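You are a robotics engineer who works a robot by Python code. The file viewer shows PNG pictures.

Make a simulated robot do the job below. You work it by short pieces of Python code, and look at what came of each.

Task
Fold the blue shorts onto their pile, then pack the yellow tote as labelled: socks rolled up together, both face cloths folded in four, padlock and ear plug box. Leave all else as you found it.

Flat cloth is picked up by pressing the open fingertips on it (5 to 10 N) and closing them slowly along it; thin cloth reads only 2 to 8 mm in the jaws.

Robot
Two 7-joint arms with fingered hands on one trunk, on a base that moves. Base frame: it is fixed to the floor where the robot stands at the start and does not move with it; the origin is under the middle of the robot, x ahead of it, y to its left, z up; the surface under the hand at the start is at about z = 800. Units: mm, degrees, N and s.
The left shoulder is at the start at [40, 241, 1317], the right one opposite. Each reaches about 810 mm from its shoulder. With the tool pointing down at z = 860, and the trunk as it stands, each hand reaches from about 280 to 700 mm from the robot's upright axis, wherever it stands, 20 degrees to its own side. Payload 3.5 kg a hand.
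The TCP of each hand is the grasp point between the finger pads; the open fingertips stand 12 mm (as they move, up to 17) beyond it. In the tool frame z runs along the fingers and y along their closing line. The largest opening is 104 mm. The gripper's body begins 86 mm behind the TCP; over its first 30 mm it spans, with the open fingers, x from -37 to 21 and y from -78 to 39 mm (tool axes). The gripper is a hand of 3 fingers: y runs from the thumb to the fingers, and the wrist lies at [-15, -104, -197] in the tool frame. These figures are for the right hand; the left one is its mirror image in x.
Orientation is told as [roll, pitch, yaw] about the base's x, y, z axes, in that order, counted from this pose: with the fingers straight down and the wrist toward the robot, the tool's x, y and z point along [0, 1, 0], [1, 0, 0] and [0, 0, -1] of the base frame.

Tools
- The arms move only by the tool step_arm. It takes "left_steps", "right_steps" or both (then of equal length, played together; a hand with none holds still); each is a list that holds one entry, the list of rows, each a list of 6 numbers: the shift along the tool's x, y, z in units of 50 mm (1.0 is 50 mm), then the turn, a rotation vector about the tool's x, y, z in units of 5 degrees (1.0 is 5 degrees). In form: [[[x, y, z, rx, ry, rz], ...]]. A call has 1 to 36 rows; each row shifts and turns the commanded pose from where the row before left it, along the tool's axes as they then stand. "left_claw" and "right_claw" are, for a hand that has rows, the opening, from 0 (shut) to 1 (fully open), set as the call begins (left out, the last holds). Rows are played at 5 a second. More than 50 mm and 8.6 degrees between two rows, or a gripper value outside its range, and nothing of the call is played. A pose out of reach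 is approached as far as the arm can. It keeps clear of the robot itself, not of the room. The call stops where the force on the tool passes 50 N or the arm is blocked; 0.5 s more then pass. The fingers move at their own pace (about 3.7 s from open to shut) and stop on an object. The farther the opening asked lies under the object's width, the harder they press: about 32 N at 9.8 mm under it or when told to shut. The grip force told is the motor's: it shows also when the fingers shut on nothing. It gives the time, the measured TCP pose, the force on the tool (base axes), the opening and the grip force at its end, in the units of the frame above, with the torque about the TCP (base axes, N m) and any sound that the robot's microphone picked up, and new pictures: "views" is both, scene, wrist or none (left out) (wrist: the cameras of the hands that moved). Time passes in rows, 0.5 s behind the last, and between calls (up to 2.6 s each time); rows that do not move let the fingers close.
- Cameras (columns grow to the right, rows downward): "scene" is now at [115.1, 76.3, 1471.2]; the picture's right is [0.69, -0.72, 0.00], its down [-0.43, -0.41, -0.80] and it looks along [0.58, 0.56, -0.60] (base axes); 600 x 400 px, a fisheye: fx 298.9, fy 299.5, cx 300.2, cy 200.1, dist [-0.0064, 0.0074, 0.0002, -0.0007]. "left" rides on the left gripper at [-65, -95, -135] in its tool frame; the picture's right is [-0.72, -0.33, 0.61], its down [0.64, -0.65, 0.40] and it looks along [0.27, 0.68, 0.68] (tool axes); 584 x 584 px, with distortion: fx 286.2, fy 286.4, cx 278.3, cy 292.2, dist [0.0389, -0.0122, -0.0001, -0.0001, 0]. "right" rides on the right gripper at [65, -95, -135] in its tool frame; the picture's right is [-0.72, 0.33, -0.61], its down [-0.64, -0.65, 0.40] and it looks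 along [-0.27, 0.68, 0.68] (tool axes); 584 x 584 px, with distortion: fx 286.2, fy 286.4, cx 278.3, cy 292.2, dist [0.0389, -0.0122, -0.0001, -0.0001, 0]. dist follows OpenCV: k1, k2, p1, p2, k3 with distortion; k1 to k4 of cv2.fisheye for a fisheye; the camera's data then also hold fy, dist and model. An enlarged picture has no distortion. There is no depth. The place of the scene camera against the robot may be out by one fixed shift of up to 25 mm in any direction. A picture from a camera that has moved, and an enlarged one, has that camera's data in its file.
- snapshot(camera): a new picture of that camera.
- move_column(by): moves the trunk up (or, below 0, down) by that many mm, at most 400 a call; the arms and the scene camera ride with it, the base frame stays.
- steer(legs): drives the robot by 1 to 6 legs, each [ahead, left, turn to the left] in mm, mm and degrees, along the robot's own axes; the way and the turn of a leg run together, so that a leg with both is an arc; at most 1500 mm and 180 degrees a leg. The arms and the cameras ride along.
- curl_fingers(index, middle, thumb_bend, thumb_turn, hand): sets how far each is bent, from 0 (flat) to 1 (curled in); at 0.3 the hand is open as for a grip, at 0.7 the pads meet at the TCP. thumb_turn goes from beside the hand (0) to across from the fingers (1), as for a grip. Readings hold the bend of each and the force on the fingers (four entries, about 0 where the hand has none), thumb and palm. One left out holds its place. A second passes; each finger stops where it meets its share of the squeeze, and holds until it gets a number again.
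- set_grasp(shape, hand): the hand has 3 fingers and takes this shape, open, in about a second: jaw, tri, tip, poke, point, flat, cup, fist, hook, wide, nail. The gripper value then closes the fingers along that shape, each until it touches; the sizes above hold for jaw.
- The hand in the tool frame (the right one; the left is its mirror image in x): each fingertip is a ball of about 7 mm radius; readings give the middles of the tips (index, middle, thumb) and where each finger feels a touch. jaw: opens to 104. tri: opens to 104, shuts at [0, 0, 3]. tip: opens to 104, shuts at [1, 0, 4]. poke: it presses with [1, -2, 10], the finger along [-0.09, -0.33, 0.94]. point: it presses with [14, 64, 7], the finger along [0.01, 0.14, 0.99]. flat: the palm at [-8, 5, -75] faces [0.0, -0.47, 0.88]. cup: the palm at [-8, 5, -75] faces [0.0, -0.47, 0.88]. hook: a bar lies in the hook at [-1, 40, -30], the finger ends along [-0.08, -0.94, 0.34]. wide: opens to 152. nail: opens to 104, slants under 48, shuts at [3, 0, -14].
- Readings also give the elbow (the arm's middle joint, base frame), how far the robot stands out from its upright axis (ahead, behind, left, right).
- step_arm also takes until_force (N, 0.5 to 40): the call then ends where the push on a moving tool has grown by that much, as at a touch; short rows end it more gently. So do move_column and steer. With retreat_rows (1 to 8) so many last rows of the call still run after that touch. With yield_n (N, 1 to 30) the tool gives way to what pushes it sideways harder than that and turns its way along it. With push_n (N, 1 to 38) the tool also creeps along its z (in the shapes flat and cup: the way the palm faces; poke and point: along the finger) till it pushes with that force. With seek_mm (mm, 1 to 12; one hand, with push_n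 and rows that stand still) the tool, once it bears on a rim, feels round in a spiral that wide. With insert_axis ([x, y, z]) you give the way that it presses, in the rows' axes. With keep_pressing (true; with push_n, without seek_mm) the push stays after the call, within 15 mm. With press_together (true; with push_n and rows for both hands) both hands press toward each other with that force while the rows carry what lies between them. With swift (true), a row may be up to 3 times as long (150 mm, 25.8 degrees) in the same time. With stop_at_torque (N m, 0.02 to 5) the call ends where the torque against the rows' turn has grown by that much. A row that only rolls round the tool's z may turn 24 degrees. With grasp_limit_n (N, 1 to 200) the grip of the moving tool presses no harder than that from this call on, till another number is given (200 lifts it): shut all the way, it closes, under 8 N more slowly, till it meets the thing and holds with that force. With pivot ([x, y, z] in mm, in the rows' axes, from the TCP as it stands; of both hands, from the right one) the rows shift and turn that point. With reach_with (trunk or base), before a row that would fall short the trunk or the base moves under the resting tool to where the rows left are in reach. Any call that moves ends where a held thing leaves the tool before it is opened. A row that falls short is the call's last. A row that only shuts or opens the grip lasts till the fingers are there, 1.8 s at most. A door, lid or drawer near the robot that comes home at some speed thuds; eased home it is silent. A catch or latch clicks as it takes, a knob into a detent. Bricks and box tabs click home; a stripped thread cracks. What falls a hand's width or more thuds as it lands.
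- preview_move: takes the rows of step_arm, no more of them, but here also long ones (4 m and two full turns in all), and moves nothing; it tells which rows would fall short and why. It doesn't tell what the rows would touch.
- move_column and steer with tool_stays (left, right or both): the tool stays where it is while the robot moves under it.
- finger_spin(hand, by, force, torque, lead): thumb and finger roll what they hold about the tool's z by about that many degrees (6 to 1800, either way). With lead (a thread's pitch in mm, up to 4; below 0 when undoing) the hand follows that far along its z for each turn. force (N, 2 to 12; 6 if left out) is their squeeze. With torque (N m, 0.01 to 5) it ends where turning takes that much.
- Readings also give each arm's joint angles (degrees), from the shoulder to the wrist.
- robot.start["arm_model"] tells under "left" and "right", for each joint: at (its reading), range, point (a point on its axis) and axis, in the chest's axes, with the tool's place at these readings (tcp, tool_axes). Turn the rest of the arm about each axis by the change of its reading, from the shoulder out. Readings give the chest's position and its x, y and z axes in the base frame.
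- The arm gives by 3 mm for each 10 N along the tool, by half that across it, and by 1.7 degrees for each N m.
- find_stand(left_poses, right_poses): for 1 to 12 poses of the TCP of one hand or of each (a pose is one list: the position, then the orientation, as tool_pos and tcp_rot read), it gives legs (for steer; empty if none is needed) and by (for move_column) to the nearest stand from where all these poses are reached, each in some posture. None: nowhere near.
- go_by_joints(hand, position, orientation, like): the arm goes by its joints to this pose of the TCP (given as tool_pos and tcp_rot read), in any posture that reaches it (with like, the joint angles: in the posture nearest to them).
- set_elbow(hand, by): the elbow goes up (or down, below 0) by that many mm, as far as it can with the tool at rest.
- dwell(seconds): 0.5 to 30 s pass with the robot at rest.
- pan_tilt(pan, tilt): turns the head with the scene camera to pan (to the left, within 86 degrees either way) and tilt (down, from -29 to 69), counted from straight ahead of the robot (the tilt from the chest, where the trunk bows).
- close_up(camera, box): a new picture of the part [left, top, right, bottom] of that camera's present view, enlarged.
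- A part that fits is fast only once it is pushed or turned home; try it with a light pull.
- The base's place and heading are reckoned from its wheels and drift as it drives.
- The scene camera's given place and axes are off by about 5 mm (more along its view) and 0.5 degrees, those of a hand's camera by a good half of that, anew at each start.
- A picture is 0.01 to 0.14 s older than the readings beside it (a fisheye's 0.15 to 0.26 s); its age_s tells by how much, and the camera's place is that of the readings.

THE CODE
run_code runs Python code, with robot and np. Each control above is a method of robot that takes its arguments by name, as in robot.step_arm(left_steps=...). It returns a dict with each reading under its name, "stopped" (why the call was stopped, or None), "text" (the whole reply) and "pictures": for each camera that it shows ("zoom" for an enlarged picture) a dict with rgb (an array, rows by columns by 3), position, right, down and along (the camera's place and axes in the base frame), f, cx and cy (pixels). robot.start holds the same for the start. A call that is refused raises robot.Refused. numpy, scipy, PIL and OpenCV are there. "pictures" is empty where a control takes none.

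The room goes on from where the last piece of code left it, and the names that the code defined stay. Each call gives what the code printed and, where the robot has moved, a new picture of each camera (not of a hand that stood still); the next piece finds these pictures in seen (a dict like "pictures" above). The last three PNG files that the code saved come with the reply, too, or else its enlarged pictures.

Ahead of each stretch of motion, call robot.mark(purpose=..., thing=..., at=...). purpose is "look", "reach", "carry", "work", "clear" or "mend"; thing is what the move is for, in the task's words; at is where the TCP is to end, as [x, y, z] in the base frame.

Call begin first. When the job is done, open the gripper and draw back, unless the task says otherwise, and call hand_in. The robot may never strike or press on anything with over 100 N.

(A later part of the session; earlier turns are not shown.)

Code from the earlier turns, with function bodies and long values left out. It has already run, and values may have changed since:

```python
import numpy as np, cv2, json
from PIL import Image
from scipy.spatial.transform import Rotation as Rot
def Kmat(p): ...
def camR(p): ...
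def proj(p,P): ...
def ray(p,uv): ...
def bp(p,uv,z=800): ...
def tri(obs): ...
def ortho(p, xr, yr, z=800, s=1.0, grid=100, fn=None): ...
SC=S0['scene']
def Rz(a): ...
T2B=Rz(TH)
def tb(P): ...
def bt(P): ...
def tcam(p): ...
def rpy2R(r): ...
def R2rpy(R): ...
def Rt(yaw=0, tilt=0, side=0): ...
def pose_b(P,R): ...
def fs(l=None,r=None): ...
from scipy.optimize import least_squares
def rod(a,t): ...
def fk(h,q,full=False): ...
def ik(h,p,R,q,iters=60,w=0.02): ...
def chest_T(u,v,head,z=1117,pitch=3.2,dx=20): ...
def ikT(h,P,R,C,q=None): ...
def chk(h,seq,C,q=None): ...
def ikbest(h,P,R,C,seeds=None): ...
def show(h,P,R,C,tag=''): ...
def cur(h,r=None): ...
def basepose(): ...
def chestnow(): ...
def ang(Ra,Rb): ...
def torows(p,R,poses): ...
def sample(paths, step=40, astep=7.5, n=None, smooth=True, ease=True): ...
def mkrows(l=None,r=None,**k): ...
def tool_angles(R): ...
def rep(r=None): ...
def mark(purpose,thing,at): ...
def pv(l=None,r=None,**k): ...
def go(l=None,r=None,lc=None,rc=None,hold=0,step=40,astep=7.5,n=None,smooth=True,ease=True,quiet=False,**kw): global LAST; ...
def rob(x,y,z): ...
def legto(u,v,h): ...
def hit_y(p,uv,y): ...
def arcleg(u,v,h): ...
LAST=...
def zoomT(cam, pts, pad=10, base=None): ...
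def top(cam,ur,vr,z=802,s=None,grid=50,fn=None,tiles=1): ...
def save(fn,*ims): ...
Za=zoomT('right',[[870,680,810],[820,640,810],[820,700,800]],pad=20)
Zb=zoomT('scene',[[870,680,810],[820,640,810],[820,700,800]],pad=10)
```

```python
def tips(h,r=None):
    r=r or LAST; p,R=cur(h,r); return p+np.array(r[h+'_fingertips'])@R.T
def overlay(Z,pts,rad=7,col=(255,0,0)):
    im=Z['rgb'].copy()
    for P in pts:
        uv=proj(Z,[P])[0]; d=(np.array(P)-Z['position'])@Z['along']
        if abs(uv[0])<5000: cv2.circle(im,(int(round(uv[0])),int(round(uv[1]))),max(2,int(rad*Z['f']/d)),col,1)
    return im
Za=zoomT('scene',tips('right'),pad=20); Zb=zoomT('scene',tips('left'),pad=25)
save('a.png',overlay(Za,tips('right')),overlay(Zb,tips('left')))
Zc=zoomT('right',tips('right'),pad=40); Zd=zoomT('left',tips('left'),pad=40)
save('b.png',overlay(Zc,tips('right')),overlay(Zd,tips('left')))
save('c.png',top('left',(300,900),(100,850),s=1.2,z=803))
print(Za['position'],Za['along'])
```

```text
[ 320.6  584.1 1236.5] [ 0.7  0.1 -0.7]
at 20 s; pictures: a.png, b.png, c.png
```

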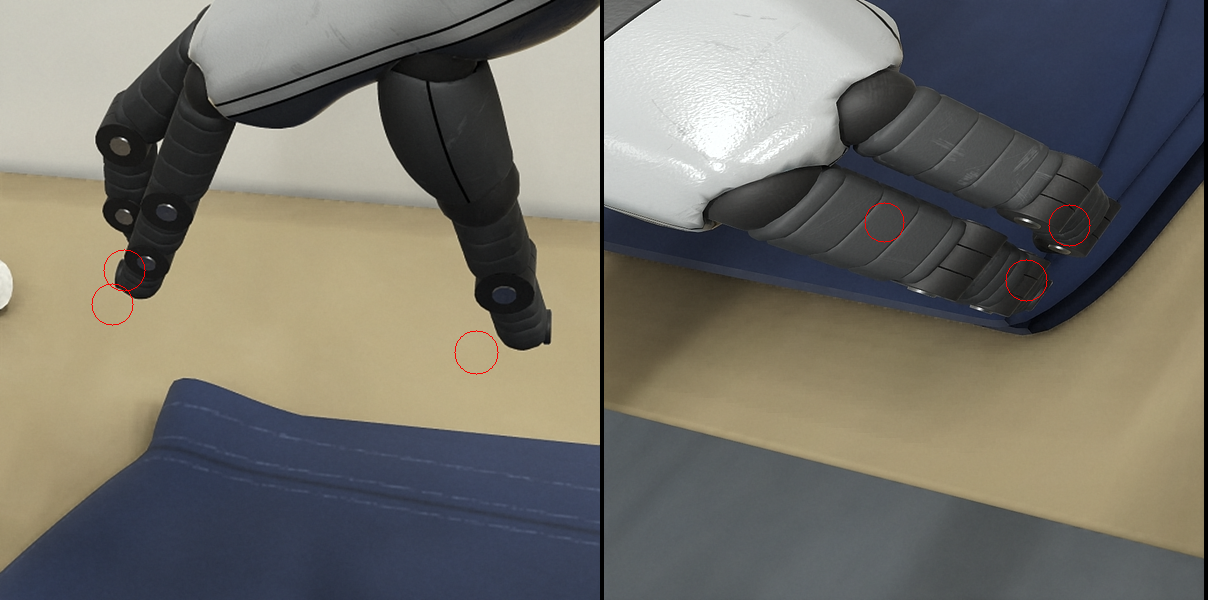

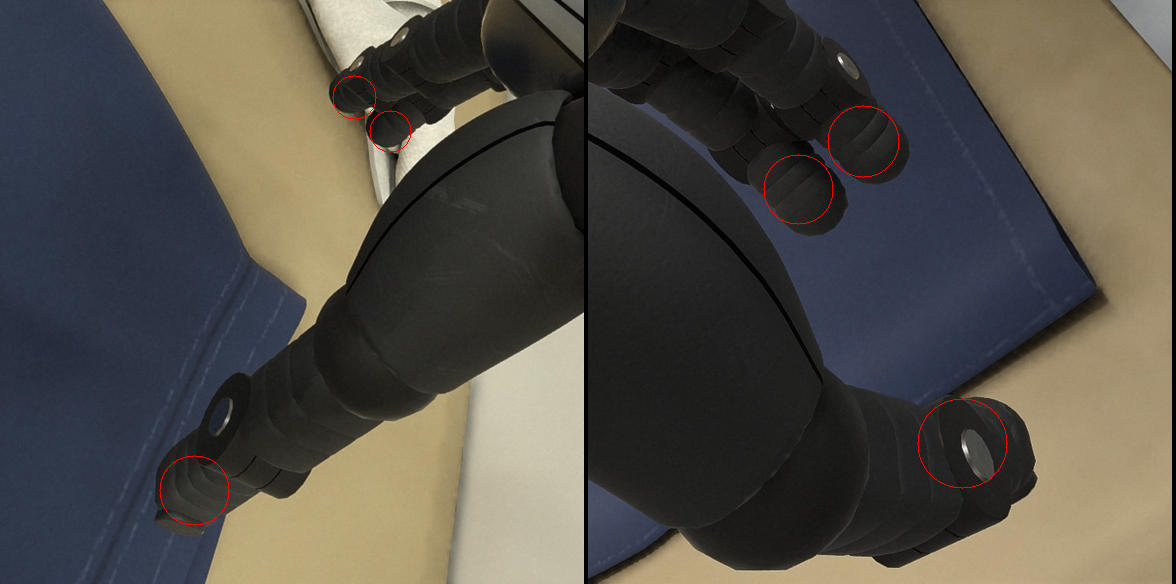

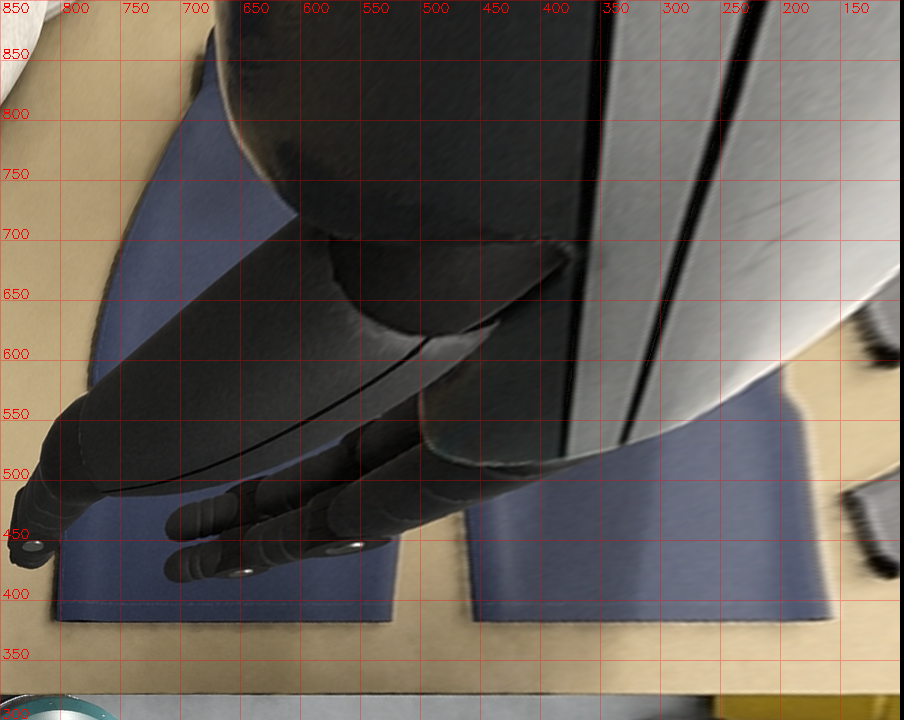

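```python
Sn=tcam(robot.snapshot(camera='scene')['pictures']['scene']); hdn=basepose()[2]
OBS=[]  # (camera, heading, pixel, true point)
for a,b in [((381,803),(383,803)),((380,510),(382,524)),((380,438),(383,456)),((380,143),(384,158)),((816,472),(802,491))]:
    OBS.append((Sn,hdn,proj(Sn,[[*a,803]])[0],np.array([*b,803.])))
tr=tips('right')
OBS.append((Sn,hdn,proj(Sn,[bp(Za,[[137,277]],tr[0][2])[0]])[0],tr[0]))
OBS.append((Sn,hdn,proj(Sn,[bp(Za,[[520,328]],tr[2][2])[0]])[0],tr[2]))
S0t=tcam(SC)
for a,b in [((395,323),(394,325)),((343,267),(338,271)),((563,391),(554,392)),((509,336),(502,336)),((290,308),(285,309)),((665,-14),(655,-2)),((487,-86),(481,-71))]:
    OBS.append((S0t,-23.,proj(SC,[[*a,800]])[0],bt([*b,800.])))
CAL=np.zeros(6)
def fixcam(p,hd,c=None):
    c=CAL if c is None else c
    q=dict(p); q['position']=np.array(p['position'])+Rz(np.radians(hd))@c[:3]
    M=Rot.from_rotvec(np.radians(c[3:])).as_matrix()@camR(p)
    q['right'],q['down'],q['along']=M
    return q
def res(c):
    r=[]
    for p,hd,uv,X in OBS:
        q=fixcam(p,hd,c); r+=list((bp(q,[uv],X[2])[0]-X)[:2])
    return np.r_[np.array(r)/2,c[:3]/20,c[3:]/0.5]
o=least_squares(res,np.zeros(6)); CAL=o.x; print(np.round(CAL,2).tolist()); print(res(CAL)[:-6].reshape(-1,2)*2)
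_tcam=tcam
def tcam(p):
    q=dict(p); q['position']=bt(p['position'])
    for k in('right','down','along'): q[k]=np.asarray(p[k],float)@T2B
    # the scene camera is the one that stands high over the chest
    c,Rc=chestnow(); d=(q['position']-c)@Rc
    if p.get('model')=='fisheye' or (p.get('model') is None and p['rgb'].shape[0]==600): q=fixcam(q,basepose()[2])
    return q
save('a.png',top('scene',(330,950),(100,850),s=1.3,tiles=2,z=803))
```

```text
[6.75, 3.94, -11.35, 0.23, 0.55, 0.06]
[[-2.6  3.5]
 [-0.5 -3.1]
 [-1.  -5. ]
 [-0.   7.9]
 [ 1.2 -3.2]
 [-0.2  1.8]
 [-0.9 -0.5]
 [-3.5  1.4]
 [ 1.1 -1.9]
 [-0.   0.6]
 [ 0.5  2.4]
 [ 2.6 -0.4]
 [ 0.6 -1.5]
 [ 0.4 -4.7]]
at 20 s; pictures: a.png
```

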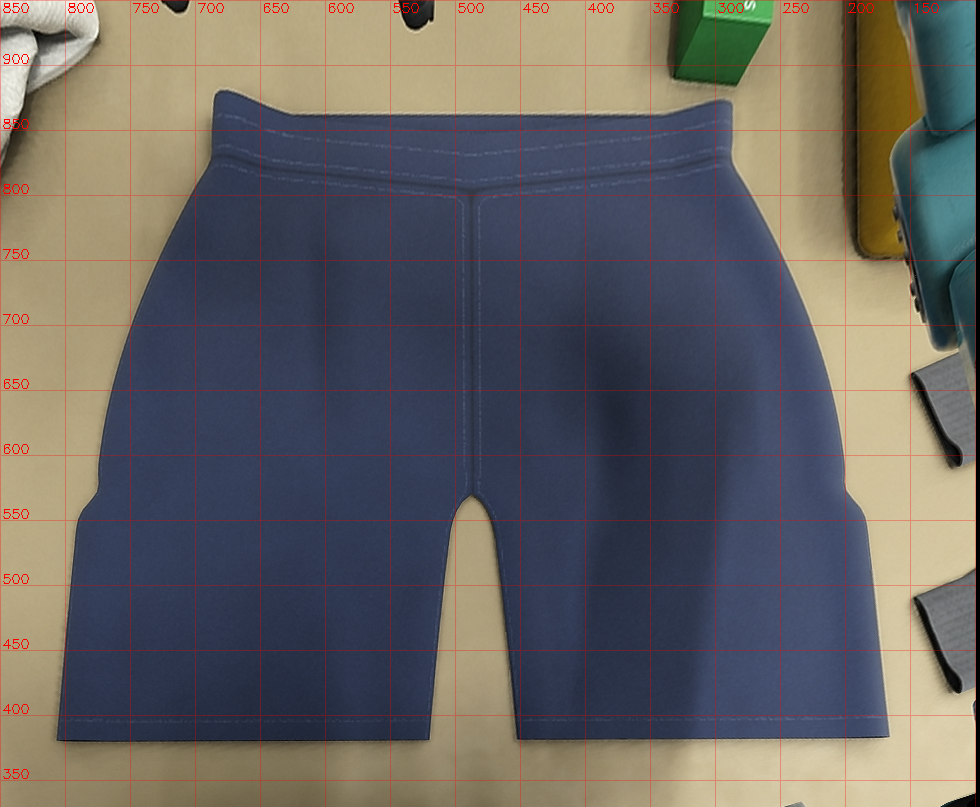

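```python
RL=Rt(-92); RRt=Rt(84,0,-8)
GL=np.array([406,777,823.]); GR=np.array([836,659,828.])
D=250
# whole path as seen from the robot (the drive left out)
o=pv(l=[(GL,RL),([406,700,930],None),([406,613,985],Rt(-92,0,-8)),([406,280+D,930],Rt(-90,0,-15)),([406,200+D,830],Rt(-90,0,-20))],
   r=[(GR,RRt),([836,640,860],None),([836,613,890],None),([836,335+D,860],None),([836,320+D,830],Rt(90,0,-8))])
if 'short' not in o['text']:
    mark('reach','blue shorts',GL)
    go(l=[(GL+[0,8,50],RL),(GL,RL)],r=[(GR+[-15,-5,50],RRt),(GR,RRt)],rc=0.46)
```

```text
19 rows: every row is in reach
left fingertips at the last pose, as now bent (base frame): [[205.0, 541.0, 828.0], [220.0, 547.0, 824.0], [187.0, 600.0, 827.0]]
right fingertips at the last pose, as now bent (base frame): [[522.0, 901.0, 826.0], [537.0, 908.0, 828.0], [573.0, 795.0, 828.0]]
t 22.0 stopped: None | base [109.4 518.8  23.8]
left [406.1 776.9 822.8] rpy [ -0.1  -0.1 -91.8] F [ 0.4 -0.2  0.3] gap 47.5 grip 0.0 ff [0.0, 0.1, 0.1, 0.0, 0.0, 0.1] 
    q [ 58.  41. -49. 119.  93. -88. -50.] elb [ 198. 1020.  932.]
right [835.2 659.  827.4] rpy [-8.   0.  83.8] F [-0.1  0.7  0.2] gap 46.4 grip 0.1 ff [0.1, 0.0, 0.1, 0.0, 0.0, 0.1] 
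    q [ 80.  17. -43.  46.  67. -68. -49.] elb [585. 394. 997.]
["left joints allow a turn about the tool's z of: [160.0, -60.0]", "right joints allow a turn about the tool's z of: [130.0, -10.0]"]
at 22 s; pictures: scene, right, left
```

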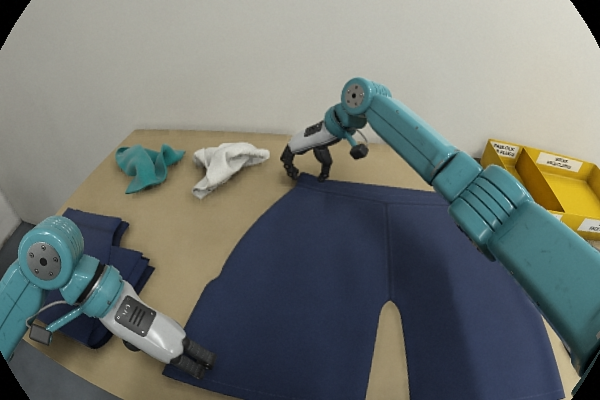

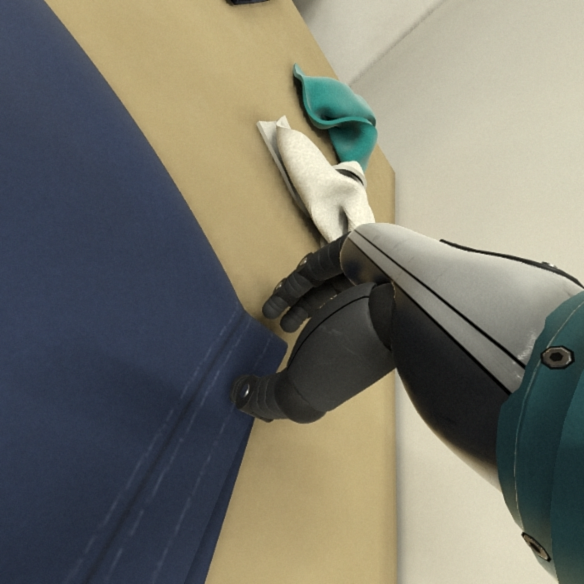

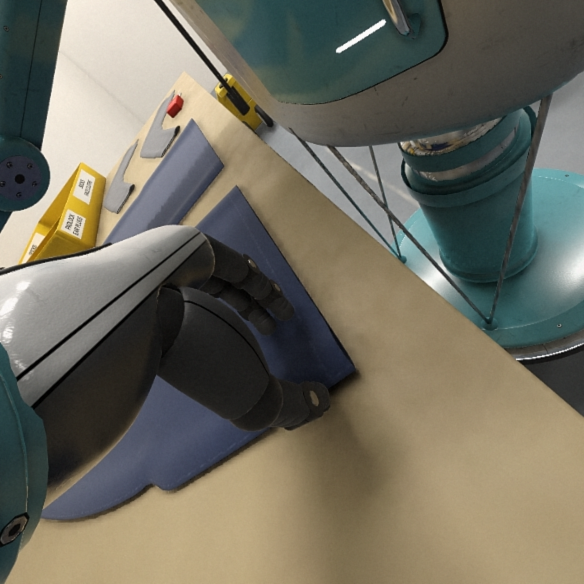

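```python
def still(hs,n,**kw):
    global LAST
    a={h+'_steps':[[[0.]*6]*n] for h in hs}
    LAST=robot.step_arm(**a,**kw); return LAST
def handzoom(h,half=45):
    p,R=cur(h); return zoomT(h,[p+R@np.array(d) for d in([0,half,10],[0,-half,10],[half,0,10],[-half,0,10])],pad=5)['rgb']
def scenezoom(P,half=60): return zoomT('scene',[np.array(P)+d for d in([half,0,0],[-half,0,0],[0,half,0],[0,-half,0],[0,0,half])],pad=3)['rgb']
print(tips('left'),tips('right'))
mark('work','blue shorts',[406,777,812])
still(['left','right'],6,push_n=7); rep()
save('a.png',handzoom('left'),handzoom('right'))
still(['left','right'],8,push_n=7,left_claw=0,right_claw=0); rep()
save('b.png',handzoom('left'),handzoom('right'))
save('c.png',scenezoom(cur('left')[0]),scenezoom(cur('right')[0]))
```

```text
[[398.7 746.6 819.4]
 [415.3 745.3 820.3]
 [407.4 807.5 819.9]] [[833.2 689.6 822. ]
 [849.4 688.9 825.9]
 [832.3 628.4 825.5]]
t 23.9 stopped: None | base [109.4 518.9  23.8]
left [406.3 776.5 813.3] rpy [  0.2  -0.6 -91.8] F [-0.  -0.1  8.5] gap 46.7 grip 0.1 ff [0.0, 0.0, 0.1, 0.1, 0.0, 0.1] 
    q [ 56.  41. -49. 119.  92. -87. -51.] elb [ 194. 1019.  928.]
right [837.5 659.4 814.1] rpy [-8.1  0.1 83.8] F [-0.5  0.4  3.8] gap 48.3 grip 0.0 ff [0.0, 0.1, 0.0, 0.1, 0.0, 0.0] 
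    q [ 80.  16. -43.  43.  67. -67. -51.] elb [584. 399. 995.]
['left_mean force: [0.35, -0.04, 3.16]', 'right_mean force: [-0.43, 0.19, 1.79]', "left joints allow a turn about the tool's z of: [160.0, -60.0]", "right joints allow a turn about the tool's z of: [130.0, -10.0]"]
t 27.8 stopped: None | base [109.4 518.8  23.8]
left [406.4 776.5 813.2] rpy [  0.2  -0.3 -91.7] F [ 1.5 -1.8  6.4] gap 2.5 grip 32.0 ff [0.0, 0.0, 0.0, 0.0, 0.0, 0.0] 
    q [ 56.  41. -49. 119.  92. -87. -51.] elb [ 195. 1019.  928.]
right [838.4 659.5 814.6] rpy [-8.2 -0.1 83.7] F [-1.2 -1.6  7.3] gap 0.0 grip 32.1 ff [0.1, 0.1, 0.1, 0.0, 0.0, 0.0] 
    q [ 80.  16. -43.  43.  67. -66. -51.] elb [584. 400. 995.]
['left_mean force: [1.63, -0.41, 6.56]', 'right_mean force: [-0.63, -1.15, 6.8]', "left joints allow a turn about the tool's z of: [160.0, -60.0]", "right joints allow a turn about the tool's z of: [130.0, -10.0]"]
at 28 s; pictures: scene, right, left, a.png, b.png, c.png
```

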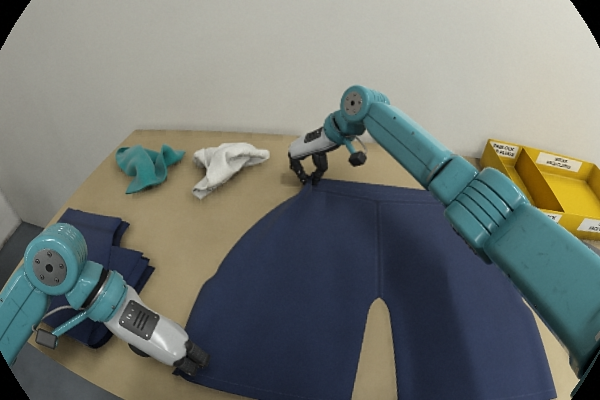

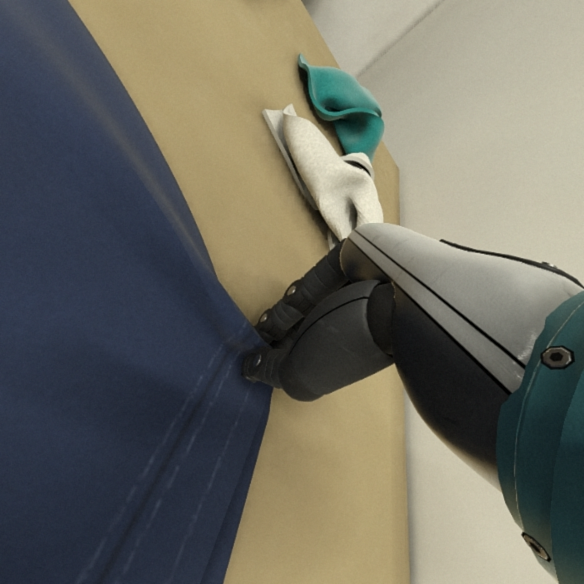

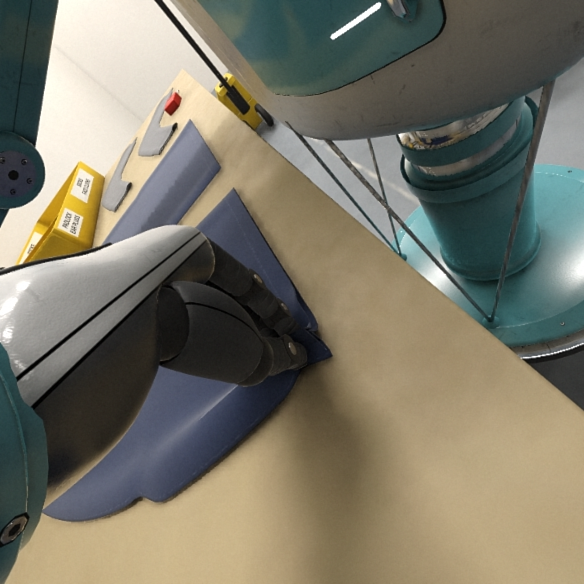

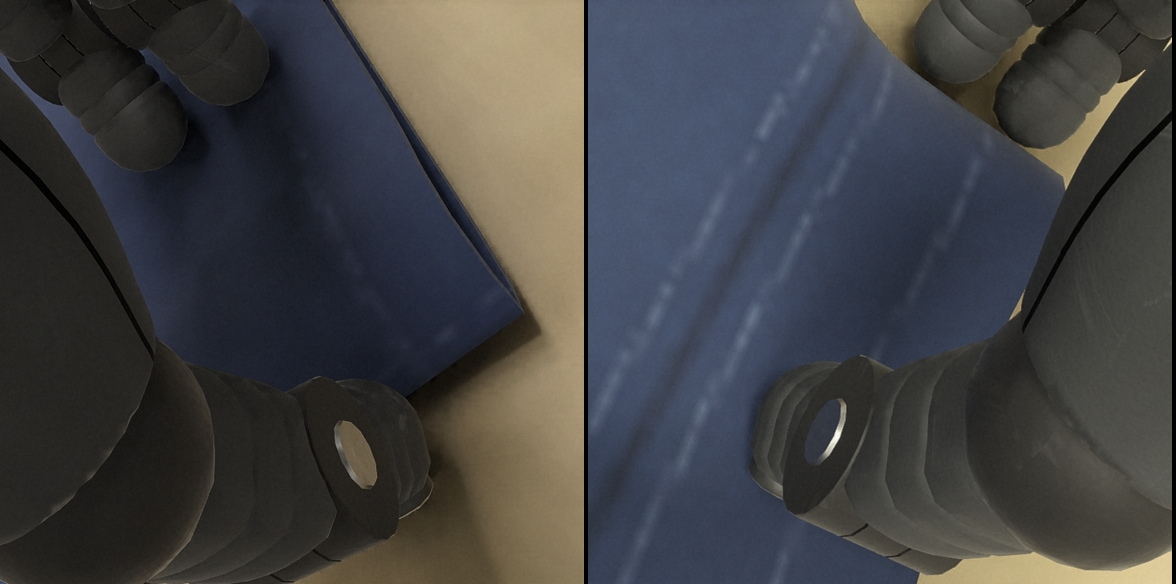

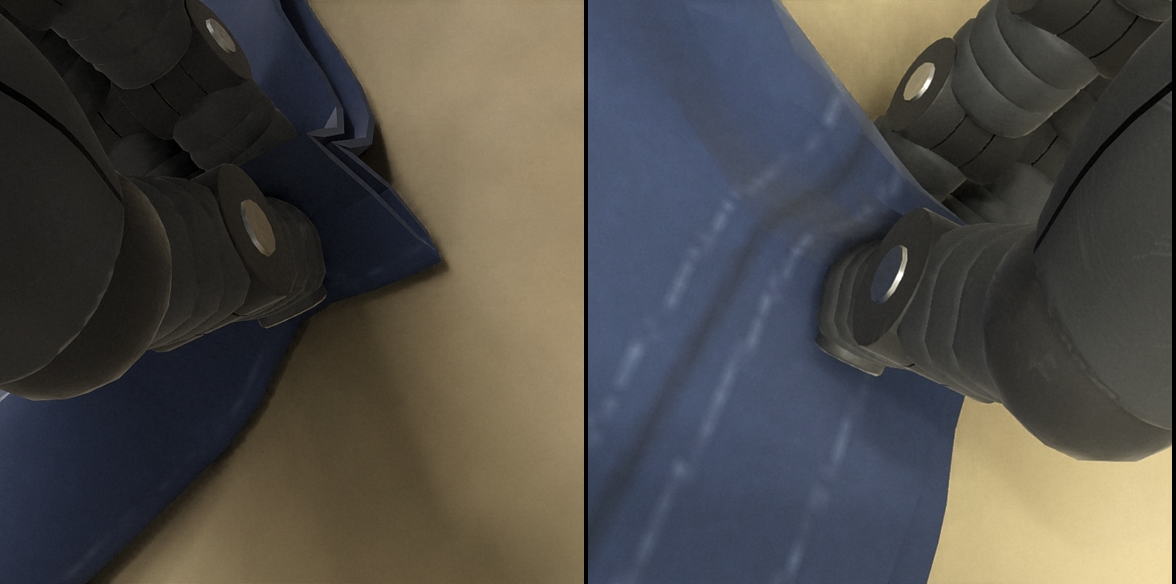

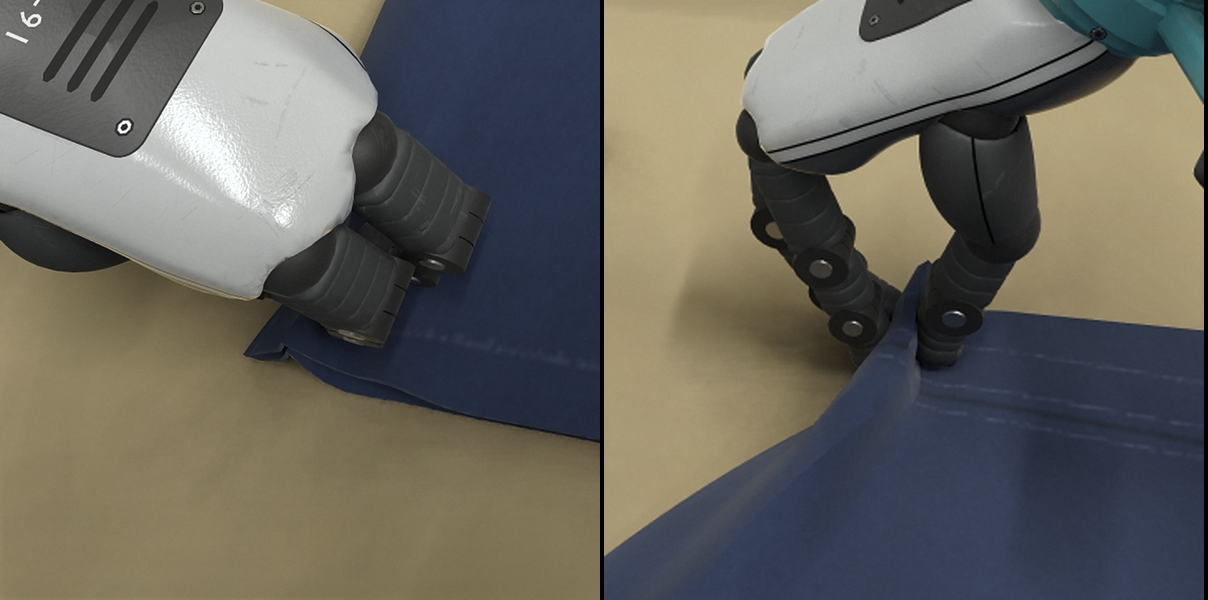

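```python
save('a.png',top('scene',(330,950),(100,850),s=1.3,tiles=2,z=803))
```

```text
at 28 s; pictures: a.png
```

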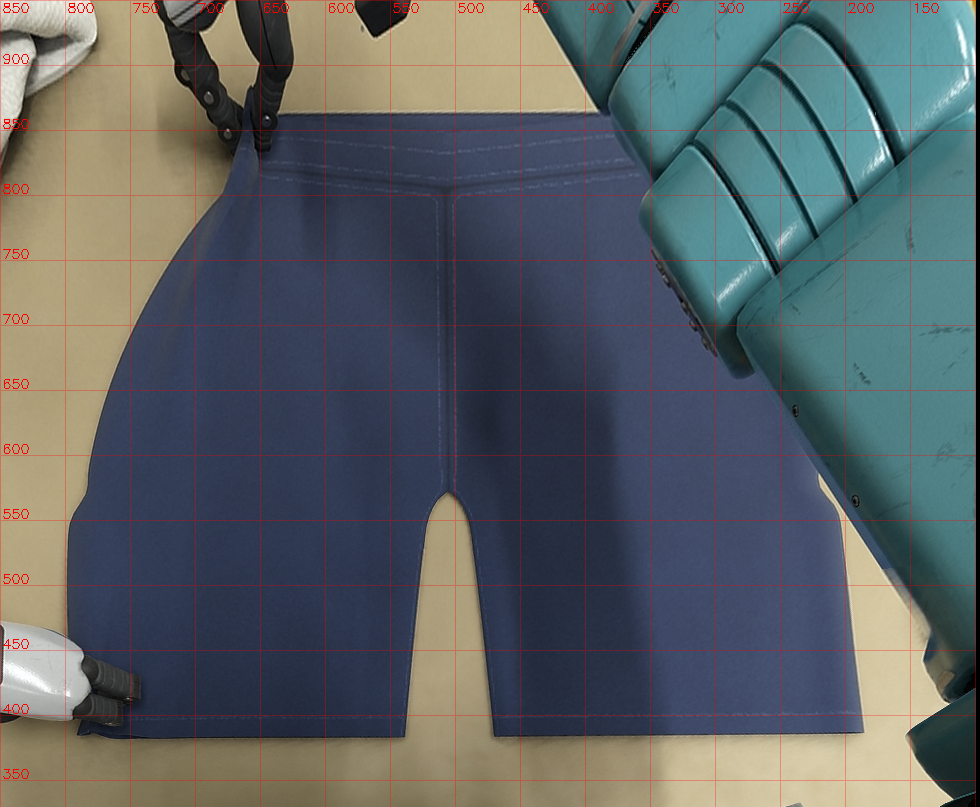

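```python
D=230
P1L=[([406,762,865],None),([406,715,965],None),([408,655,1026],Rt(-92,0,-8))]
P1R=[([838,655,838],None),([838,640,865],None),([838,618,880],Rt(88,5,-8))]
o=pv(l=P1L+[([408,330+D,930],Rt(-90,0,-15)),([406,240+D,828],Rt(-90,-5,-20))], r=P1R+[([838,372+D,860],None),([838,358+D,832],Rt(92,20,-8))])
if 'short' not in o['text']:
    mark('work','blue shorts',[408,425,1026])
    go(l=P1L,r=P1R,step=28)
    save('a.png',handzoom('left'),handzoom('right'))
```

```text
15 rows: every row is in reach
left fingertips at the last pose, as now bent (base frame): [[190.0, 578.0, 821.0], [202.0, 582.0, 816.0], [189.0, 593.0, 821.0]]
right fingertips at the last pose, as now bent (base frame): [[539.0, 867.0, 824.0], [553.0, 874.0, 826.0], [551.0, 855.0, 820.0]]
t 30.7 stopped: None | base [109.4 518.9  23.8]
left [ 407.5  654.  1022.1] rpy [ -8.3   0.4 -92.2] F [ 2.4 -0.5 -1.3] gap 2.3 grip 31.9 ff [0.0, 0.0, 0.0, 0.1, 0.0, 0.1] 
    q [ 89.  13. -49. 112. 110. -97. -12.] elb [ 353.  946. 1037.]
right [838.3 617.2 876.4] rpy [-7.8 -5.  88.5] F [-1.2  0.5  0.6] gap 0.0 grip 31.8 ff [0.0, 0.0, 0.0, 0.0, 0.0, 0.1] 
    q [ 80.  24. -37.  54.  74. -75. -54.] elb [ 592.  352. 1001.]
["left joints allow a turn about the tool's z of: [140.0, -220.0]", "right joints allow a turn about the tool's z of: [150.0, -20.0]"]
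at 31 s; pictures: scene, right, left, a.png
```

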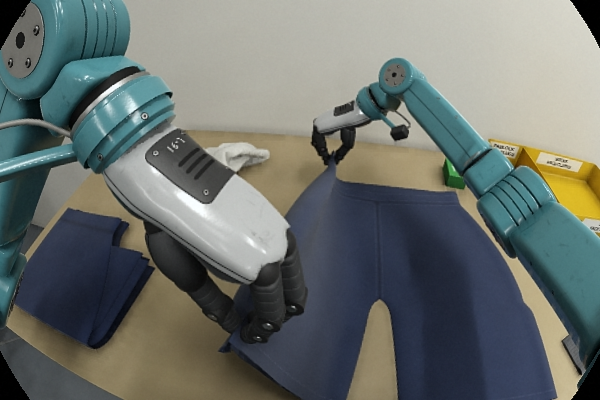

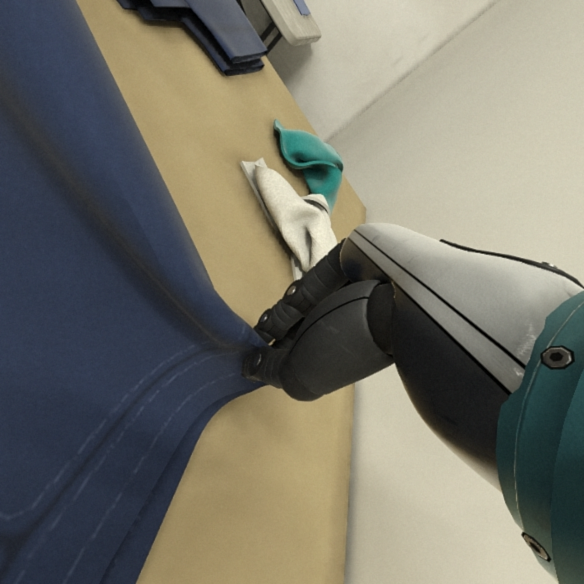

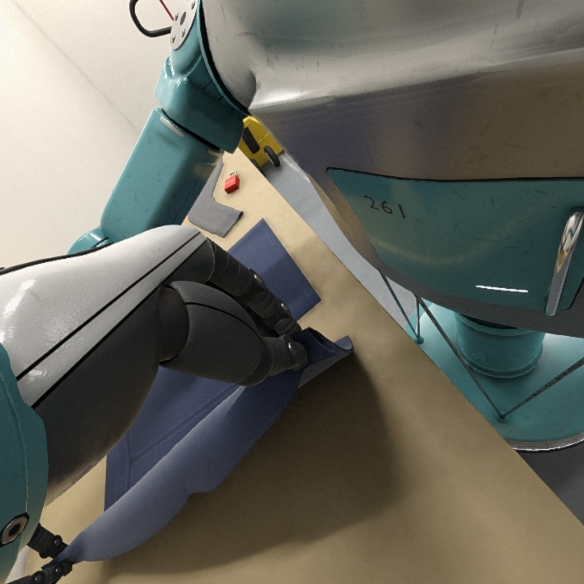

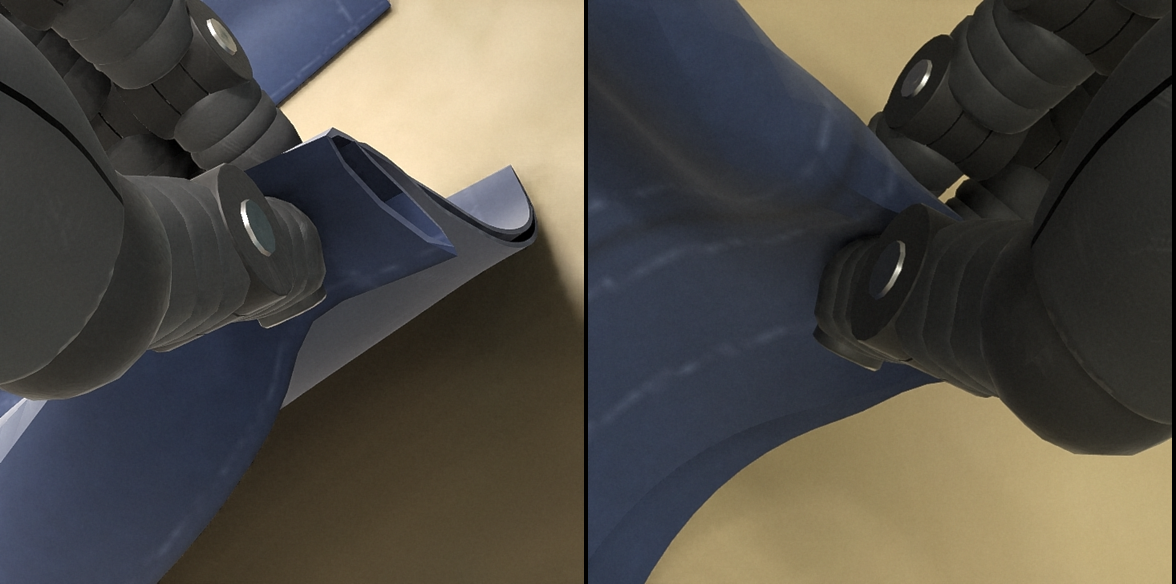

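```python
u,v,h=basepose()
LAST=robot.steer(legs=[arcleg(u,v-D,h)]); rep()
save('a.png',top('scene',(330,950),(100,850),s=1.3,tiles=2,z=803))
```

```text
t 33.0 stopped: None | base [117.2 285.8  24.1]
left [ 412.6  419.3 1022. ] rpy [ -8.3   0.4 -92.4] F [ 2.3 -0.2 -1.1] gap 2.3 grip 31.8 ff [0.0, 0.0, 0.1, 0.1, 0.1, 0.0] 
    q [ 89.  13. -49. 112. 110. -97. -12.] elb [ 360.  711. 1037.]
right [843.3 381.  876.3] rpy [-7.8 -5.  88.3] F [-1.5  0.3  0.7] gap 0.0 grip 32.1 ff [0.0, 0.0, 0.1, 0.0, 0.0, 0.0] 
    q [ 80.  24. -37.  54.  74. -75. -54.] elb [ 596.  117. 1001.]
at 34 s; pictures: scene, right, left, a.png
```

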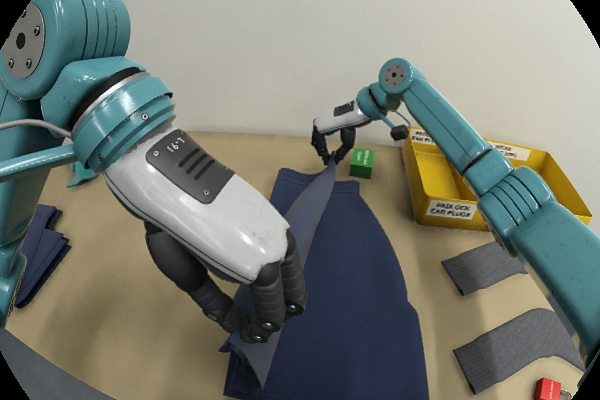

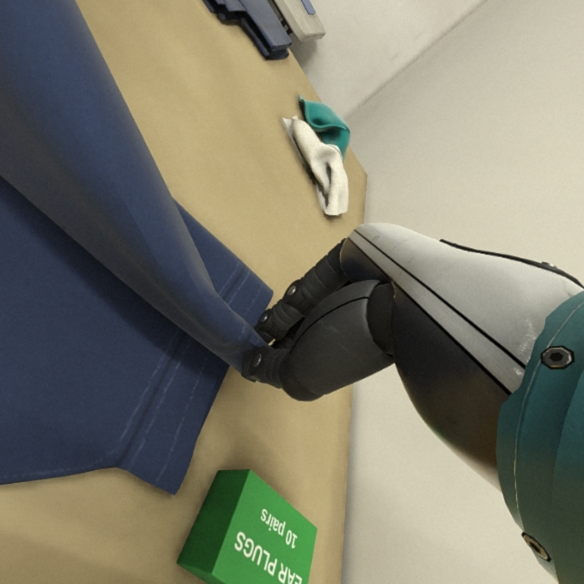

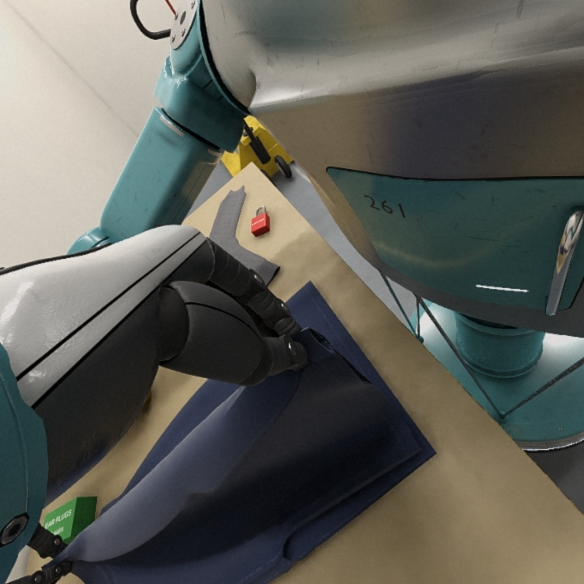

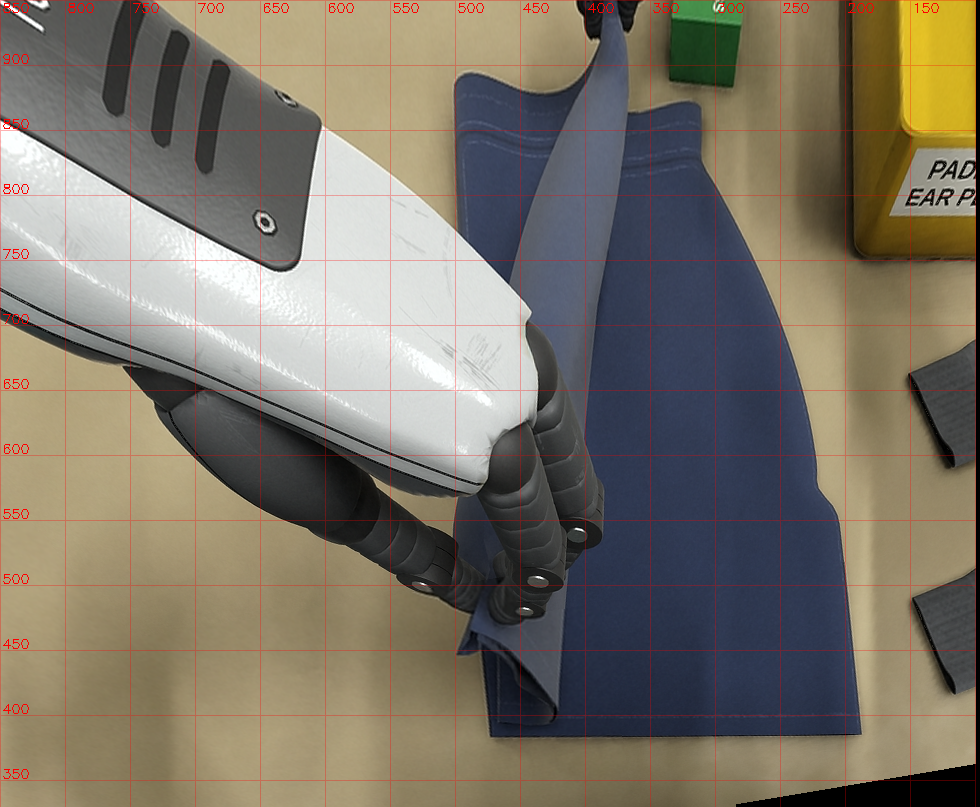

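```python
mark('work','blue shorts',[403,232,826])
P3L=[([406,318,935],Rt(-90,0,-15)),([402,232,826],Rt(-90,-8,-20))]
P3R=[([840,366,862],Rt(90,12,-8)),([838,354,830],Rt(92,20,-8))]
o=pv(l=P3L,r=P3R)
if 'short' not in o['text']:
    go(l=P3L,r=P3R,step=26)
    save('a.png',top('scene',(330,950),(100,650),s=1.3,tiles=2,z=805))
    save('b.png',handzoom('left',70),handzoom('right',70))
```

```text
8 rows: every row is in reach
left fingertips at the last pose, as now bent (base frame): [[281.0, 358.0, 823.0], [292.0, 363.0, 817.0], [279.0, 373.0, 823.0]]
right fingertips at the last pose, as now bent (base frame): [[629.0, 652.0, 826.0], [644.0, 660.0, 828.0], [641.0, 640.0, 822.0]]
t 37.0 stopped: None | base [116.4 281.6  24.1]
left [401.9 231.5 826.4] rpy [-20.1   7.7 -89.9] F [2.4 1.4 1.1] gap 2.3 grip 32.0 ff [0.0, 0.0, 0.1, 0.0, 0.1, 0.0] 
    q [ 86. -12. -89.  91.  96. -69.  -7.] elb [ 399.  578. 1006.]
right [837.8 354.  830.4] rpy [ -7.8 -19.7  92.1] F [-0.2 -0.9  1.3] gap 0.0 grip 32.4 ff [0.0, 0.0, 0.1, 0.0, 0.0, 0.0] 
    q [ 67.  28. -26.  54.  88. -70. -72.] elb [575.  83. 954.]
["left joints allow a turn about the tool's z of: [40.0, -20.0]", "right joints allow a turn about the tool's z of: [190.0, -20.0]"]
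at 37 s; pictures: scene, right, left, a.png, b.png
```

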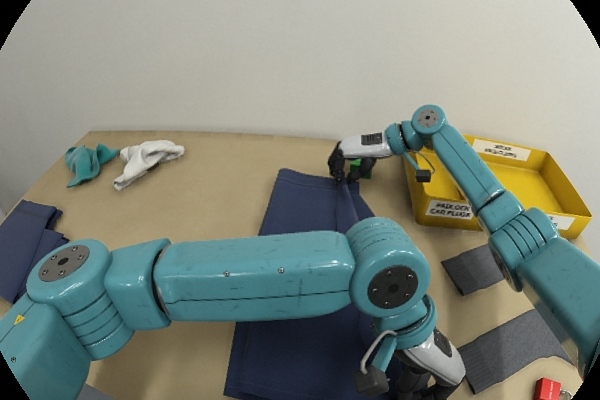

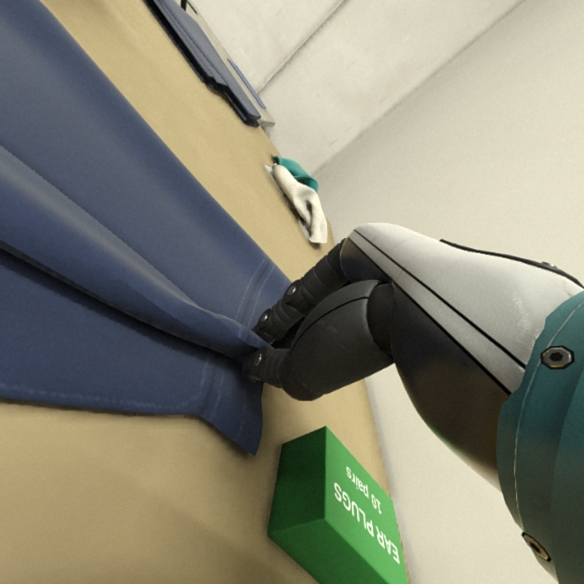

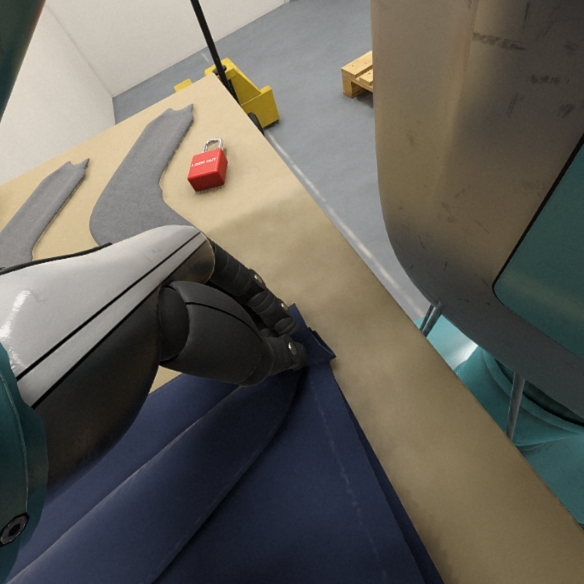

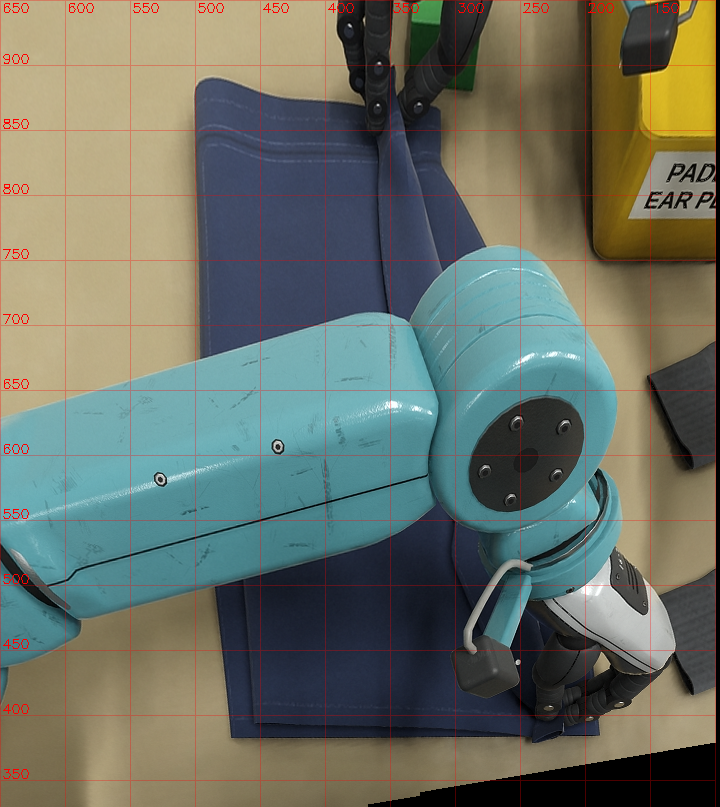

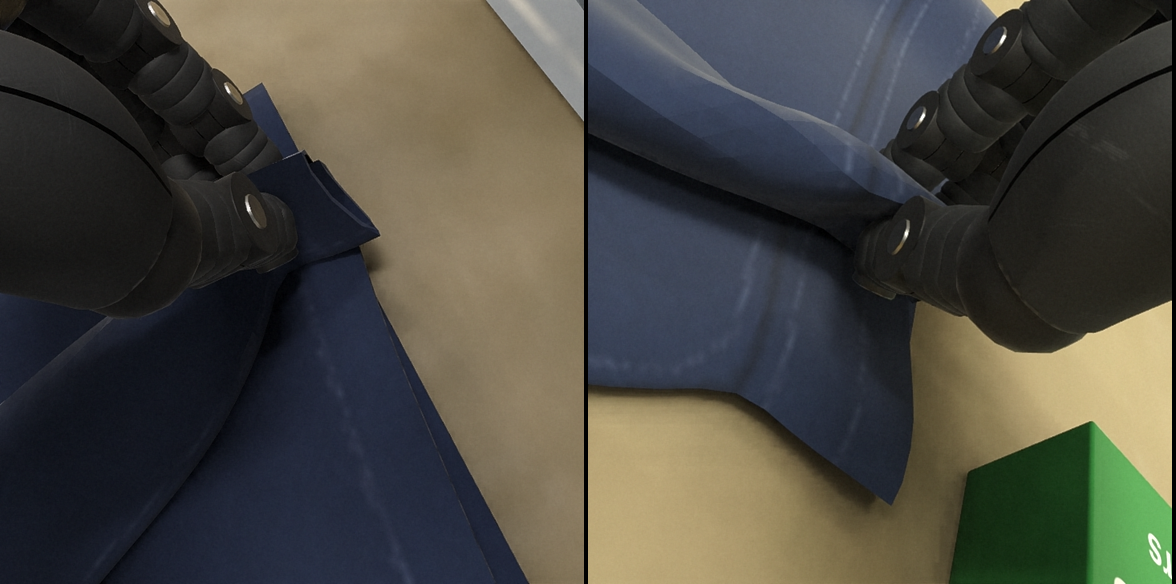

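```python
mark('clear','blue shorts',[402,228,834])
go(l=[([402,228,834],None)],r=[([838,346,836],None)],lc=0.4,rc=0.4,n=7)
save('a.png',top('scene',(330,950),(100,650),s=1.3,tiles=2,z=805))
save('b.png',handzoom('left',70),handzoom('right',70))
```

```text
t 38.7 stopped: None | base [116.4 281.6  24.1]
left [402.5 228.  833.4] rpy [-20.1   7.6 -89.8] F [ 0.3  0.5 -0.1] gap 42.4 grip 0.1 ff [0.1, 0.0, 0.0, 0.1, 0.0, 0.0] 
    q [ 86. -12. -89.  91.  96. -69.  -7.] elb [ 401.  575. 1009.]
right [837.7 345.7 836.1] rpy [ -7.9 -19.7  92.1] F [ 0.7 -0.5  1. ] gap 42.2 grip 0.1 ff [0.0, 0.0, 0.1, 0.0, 0.1, 0.0] 
    q [ 67.  29. -26.  55.  88. -71. -71.] elb [574.  75. 954.]
["left joints allow a turn about the tool's z of: [40.0, -30.0]", "right joints allow a turn about the tool's z of: [190.0, -20.0]"]
at 39 s; pictures: scene, right, left, a.png, b.png
```

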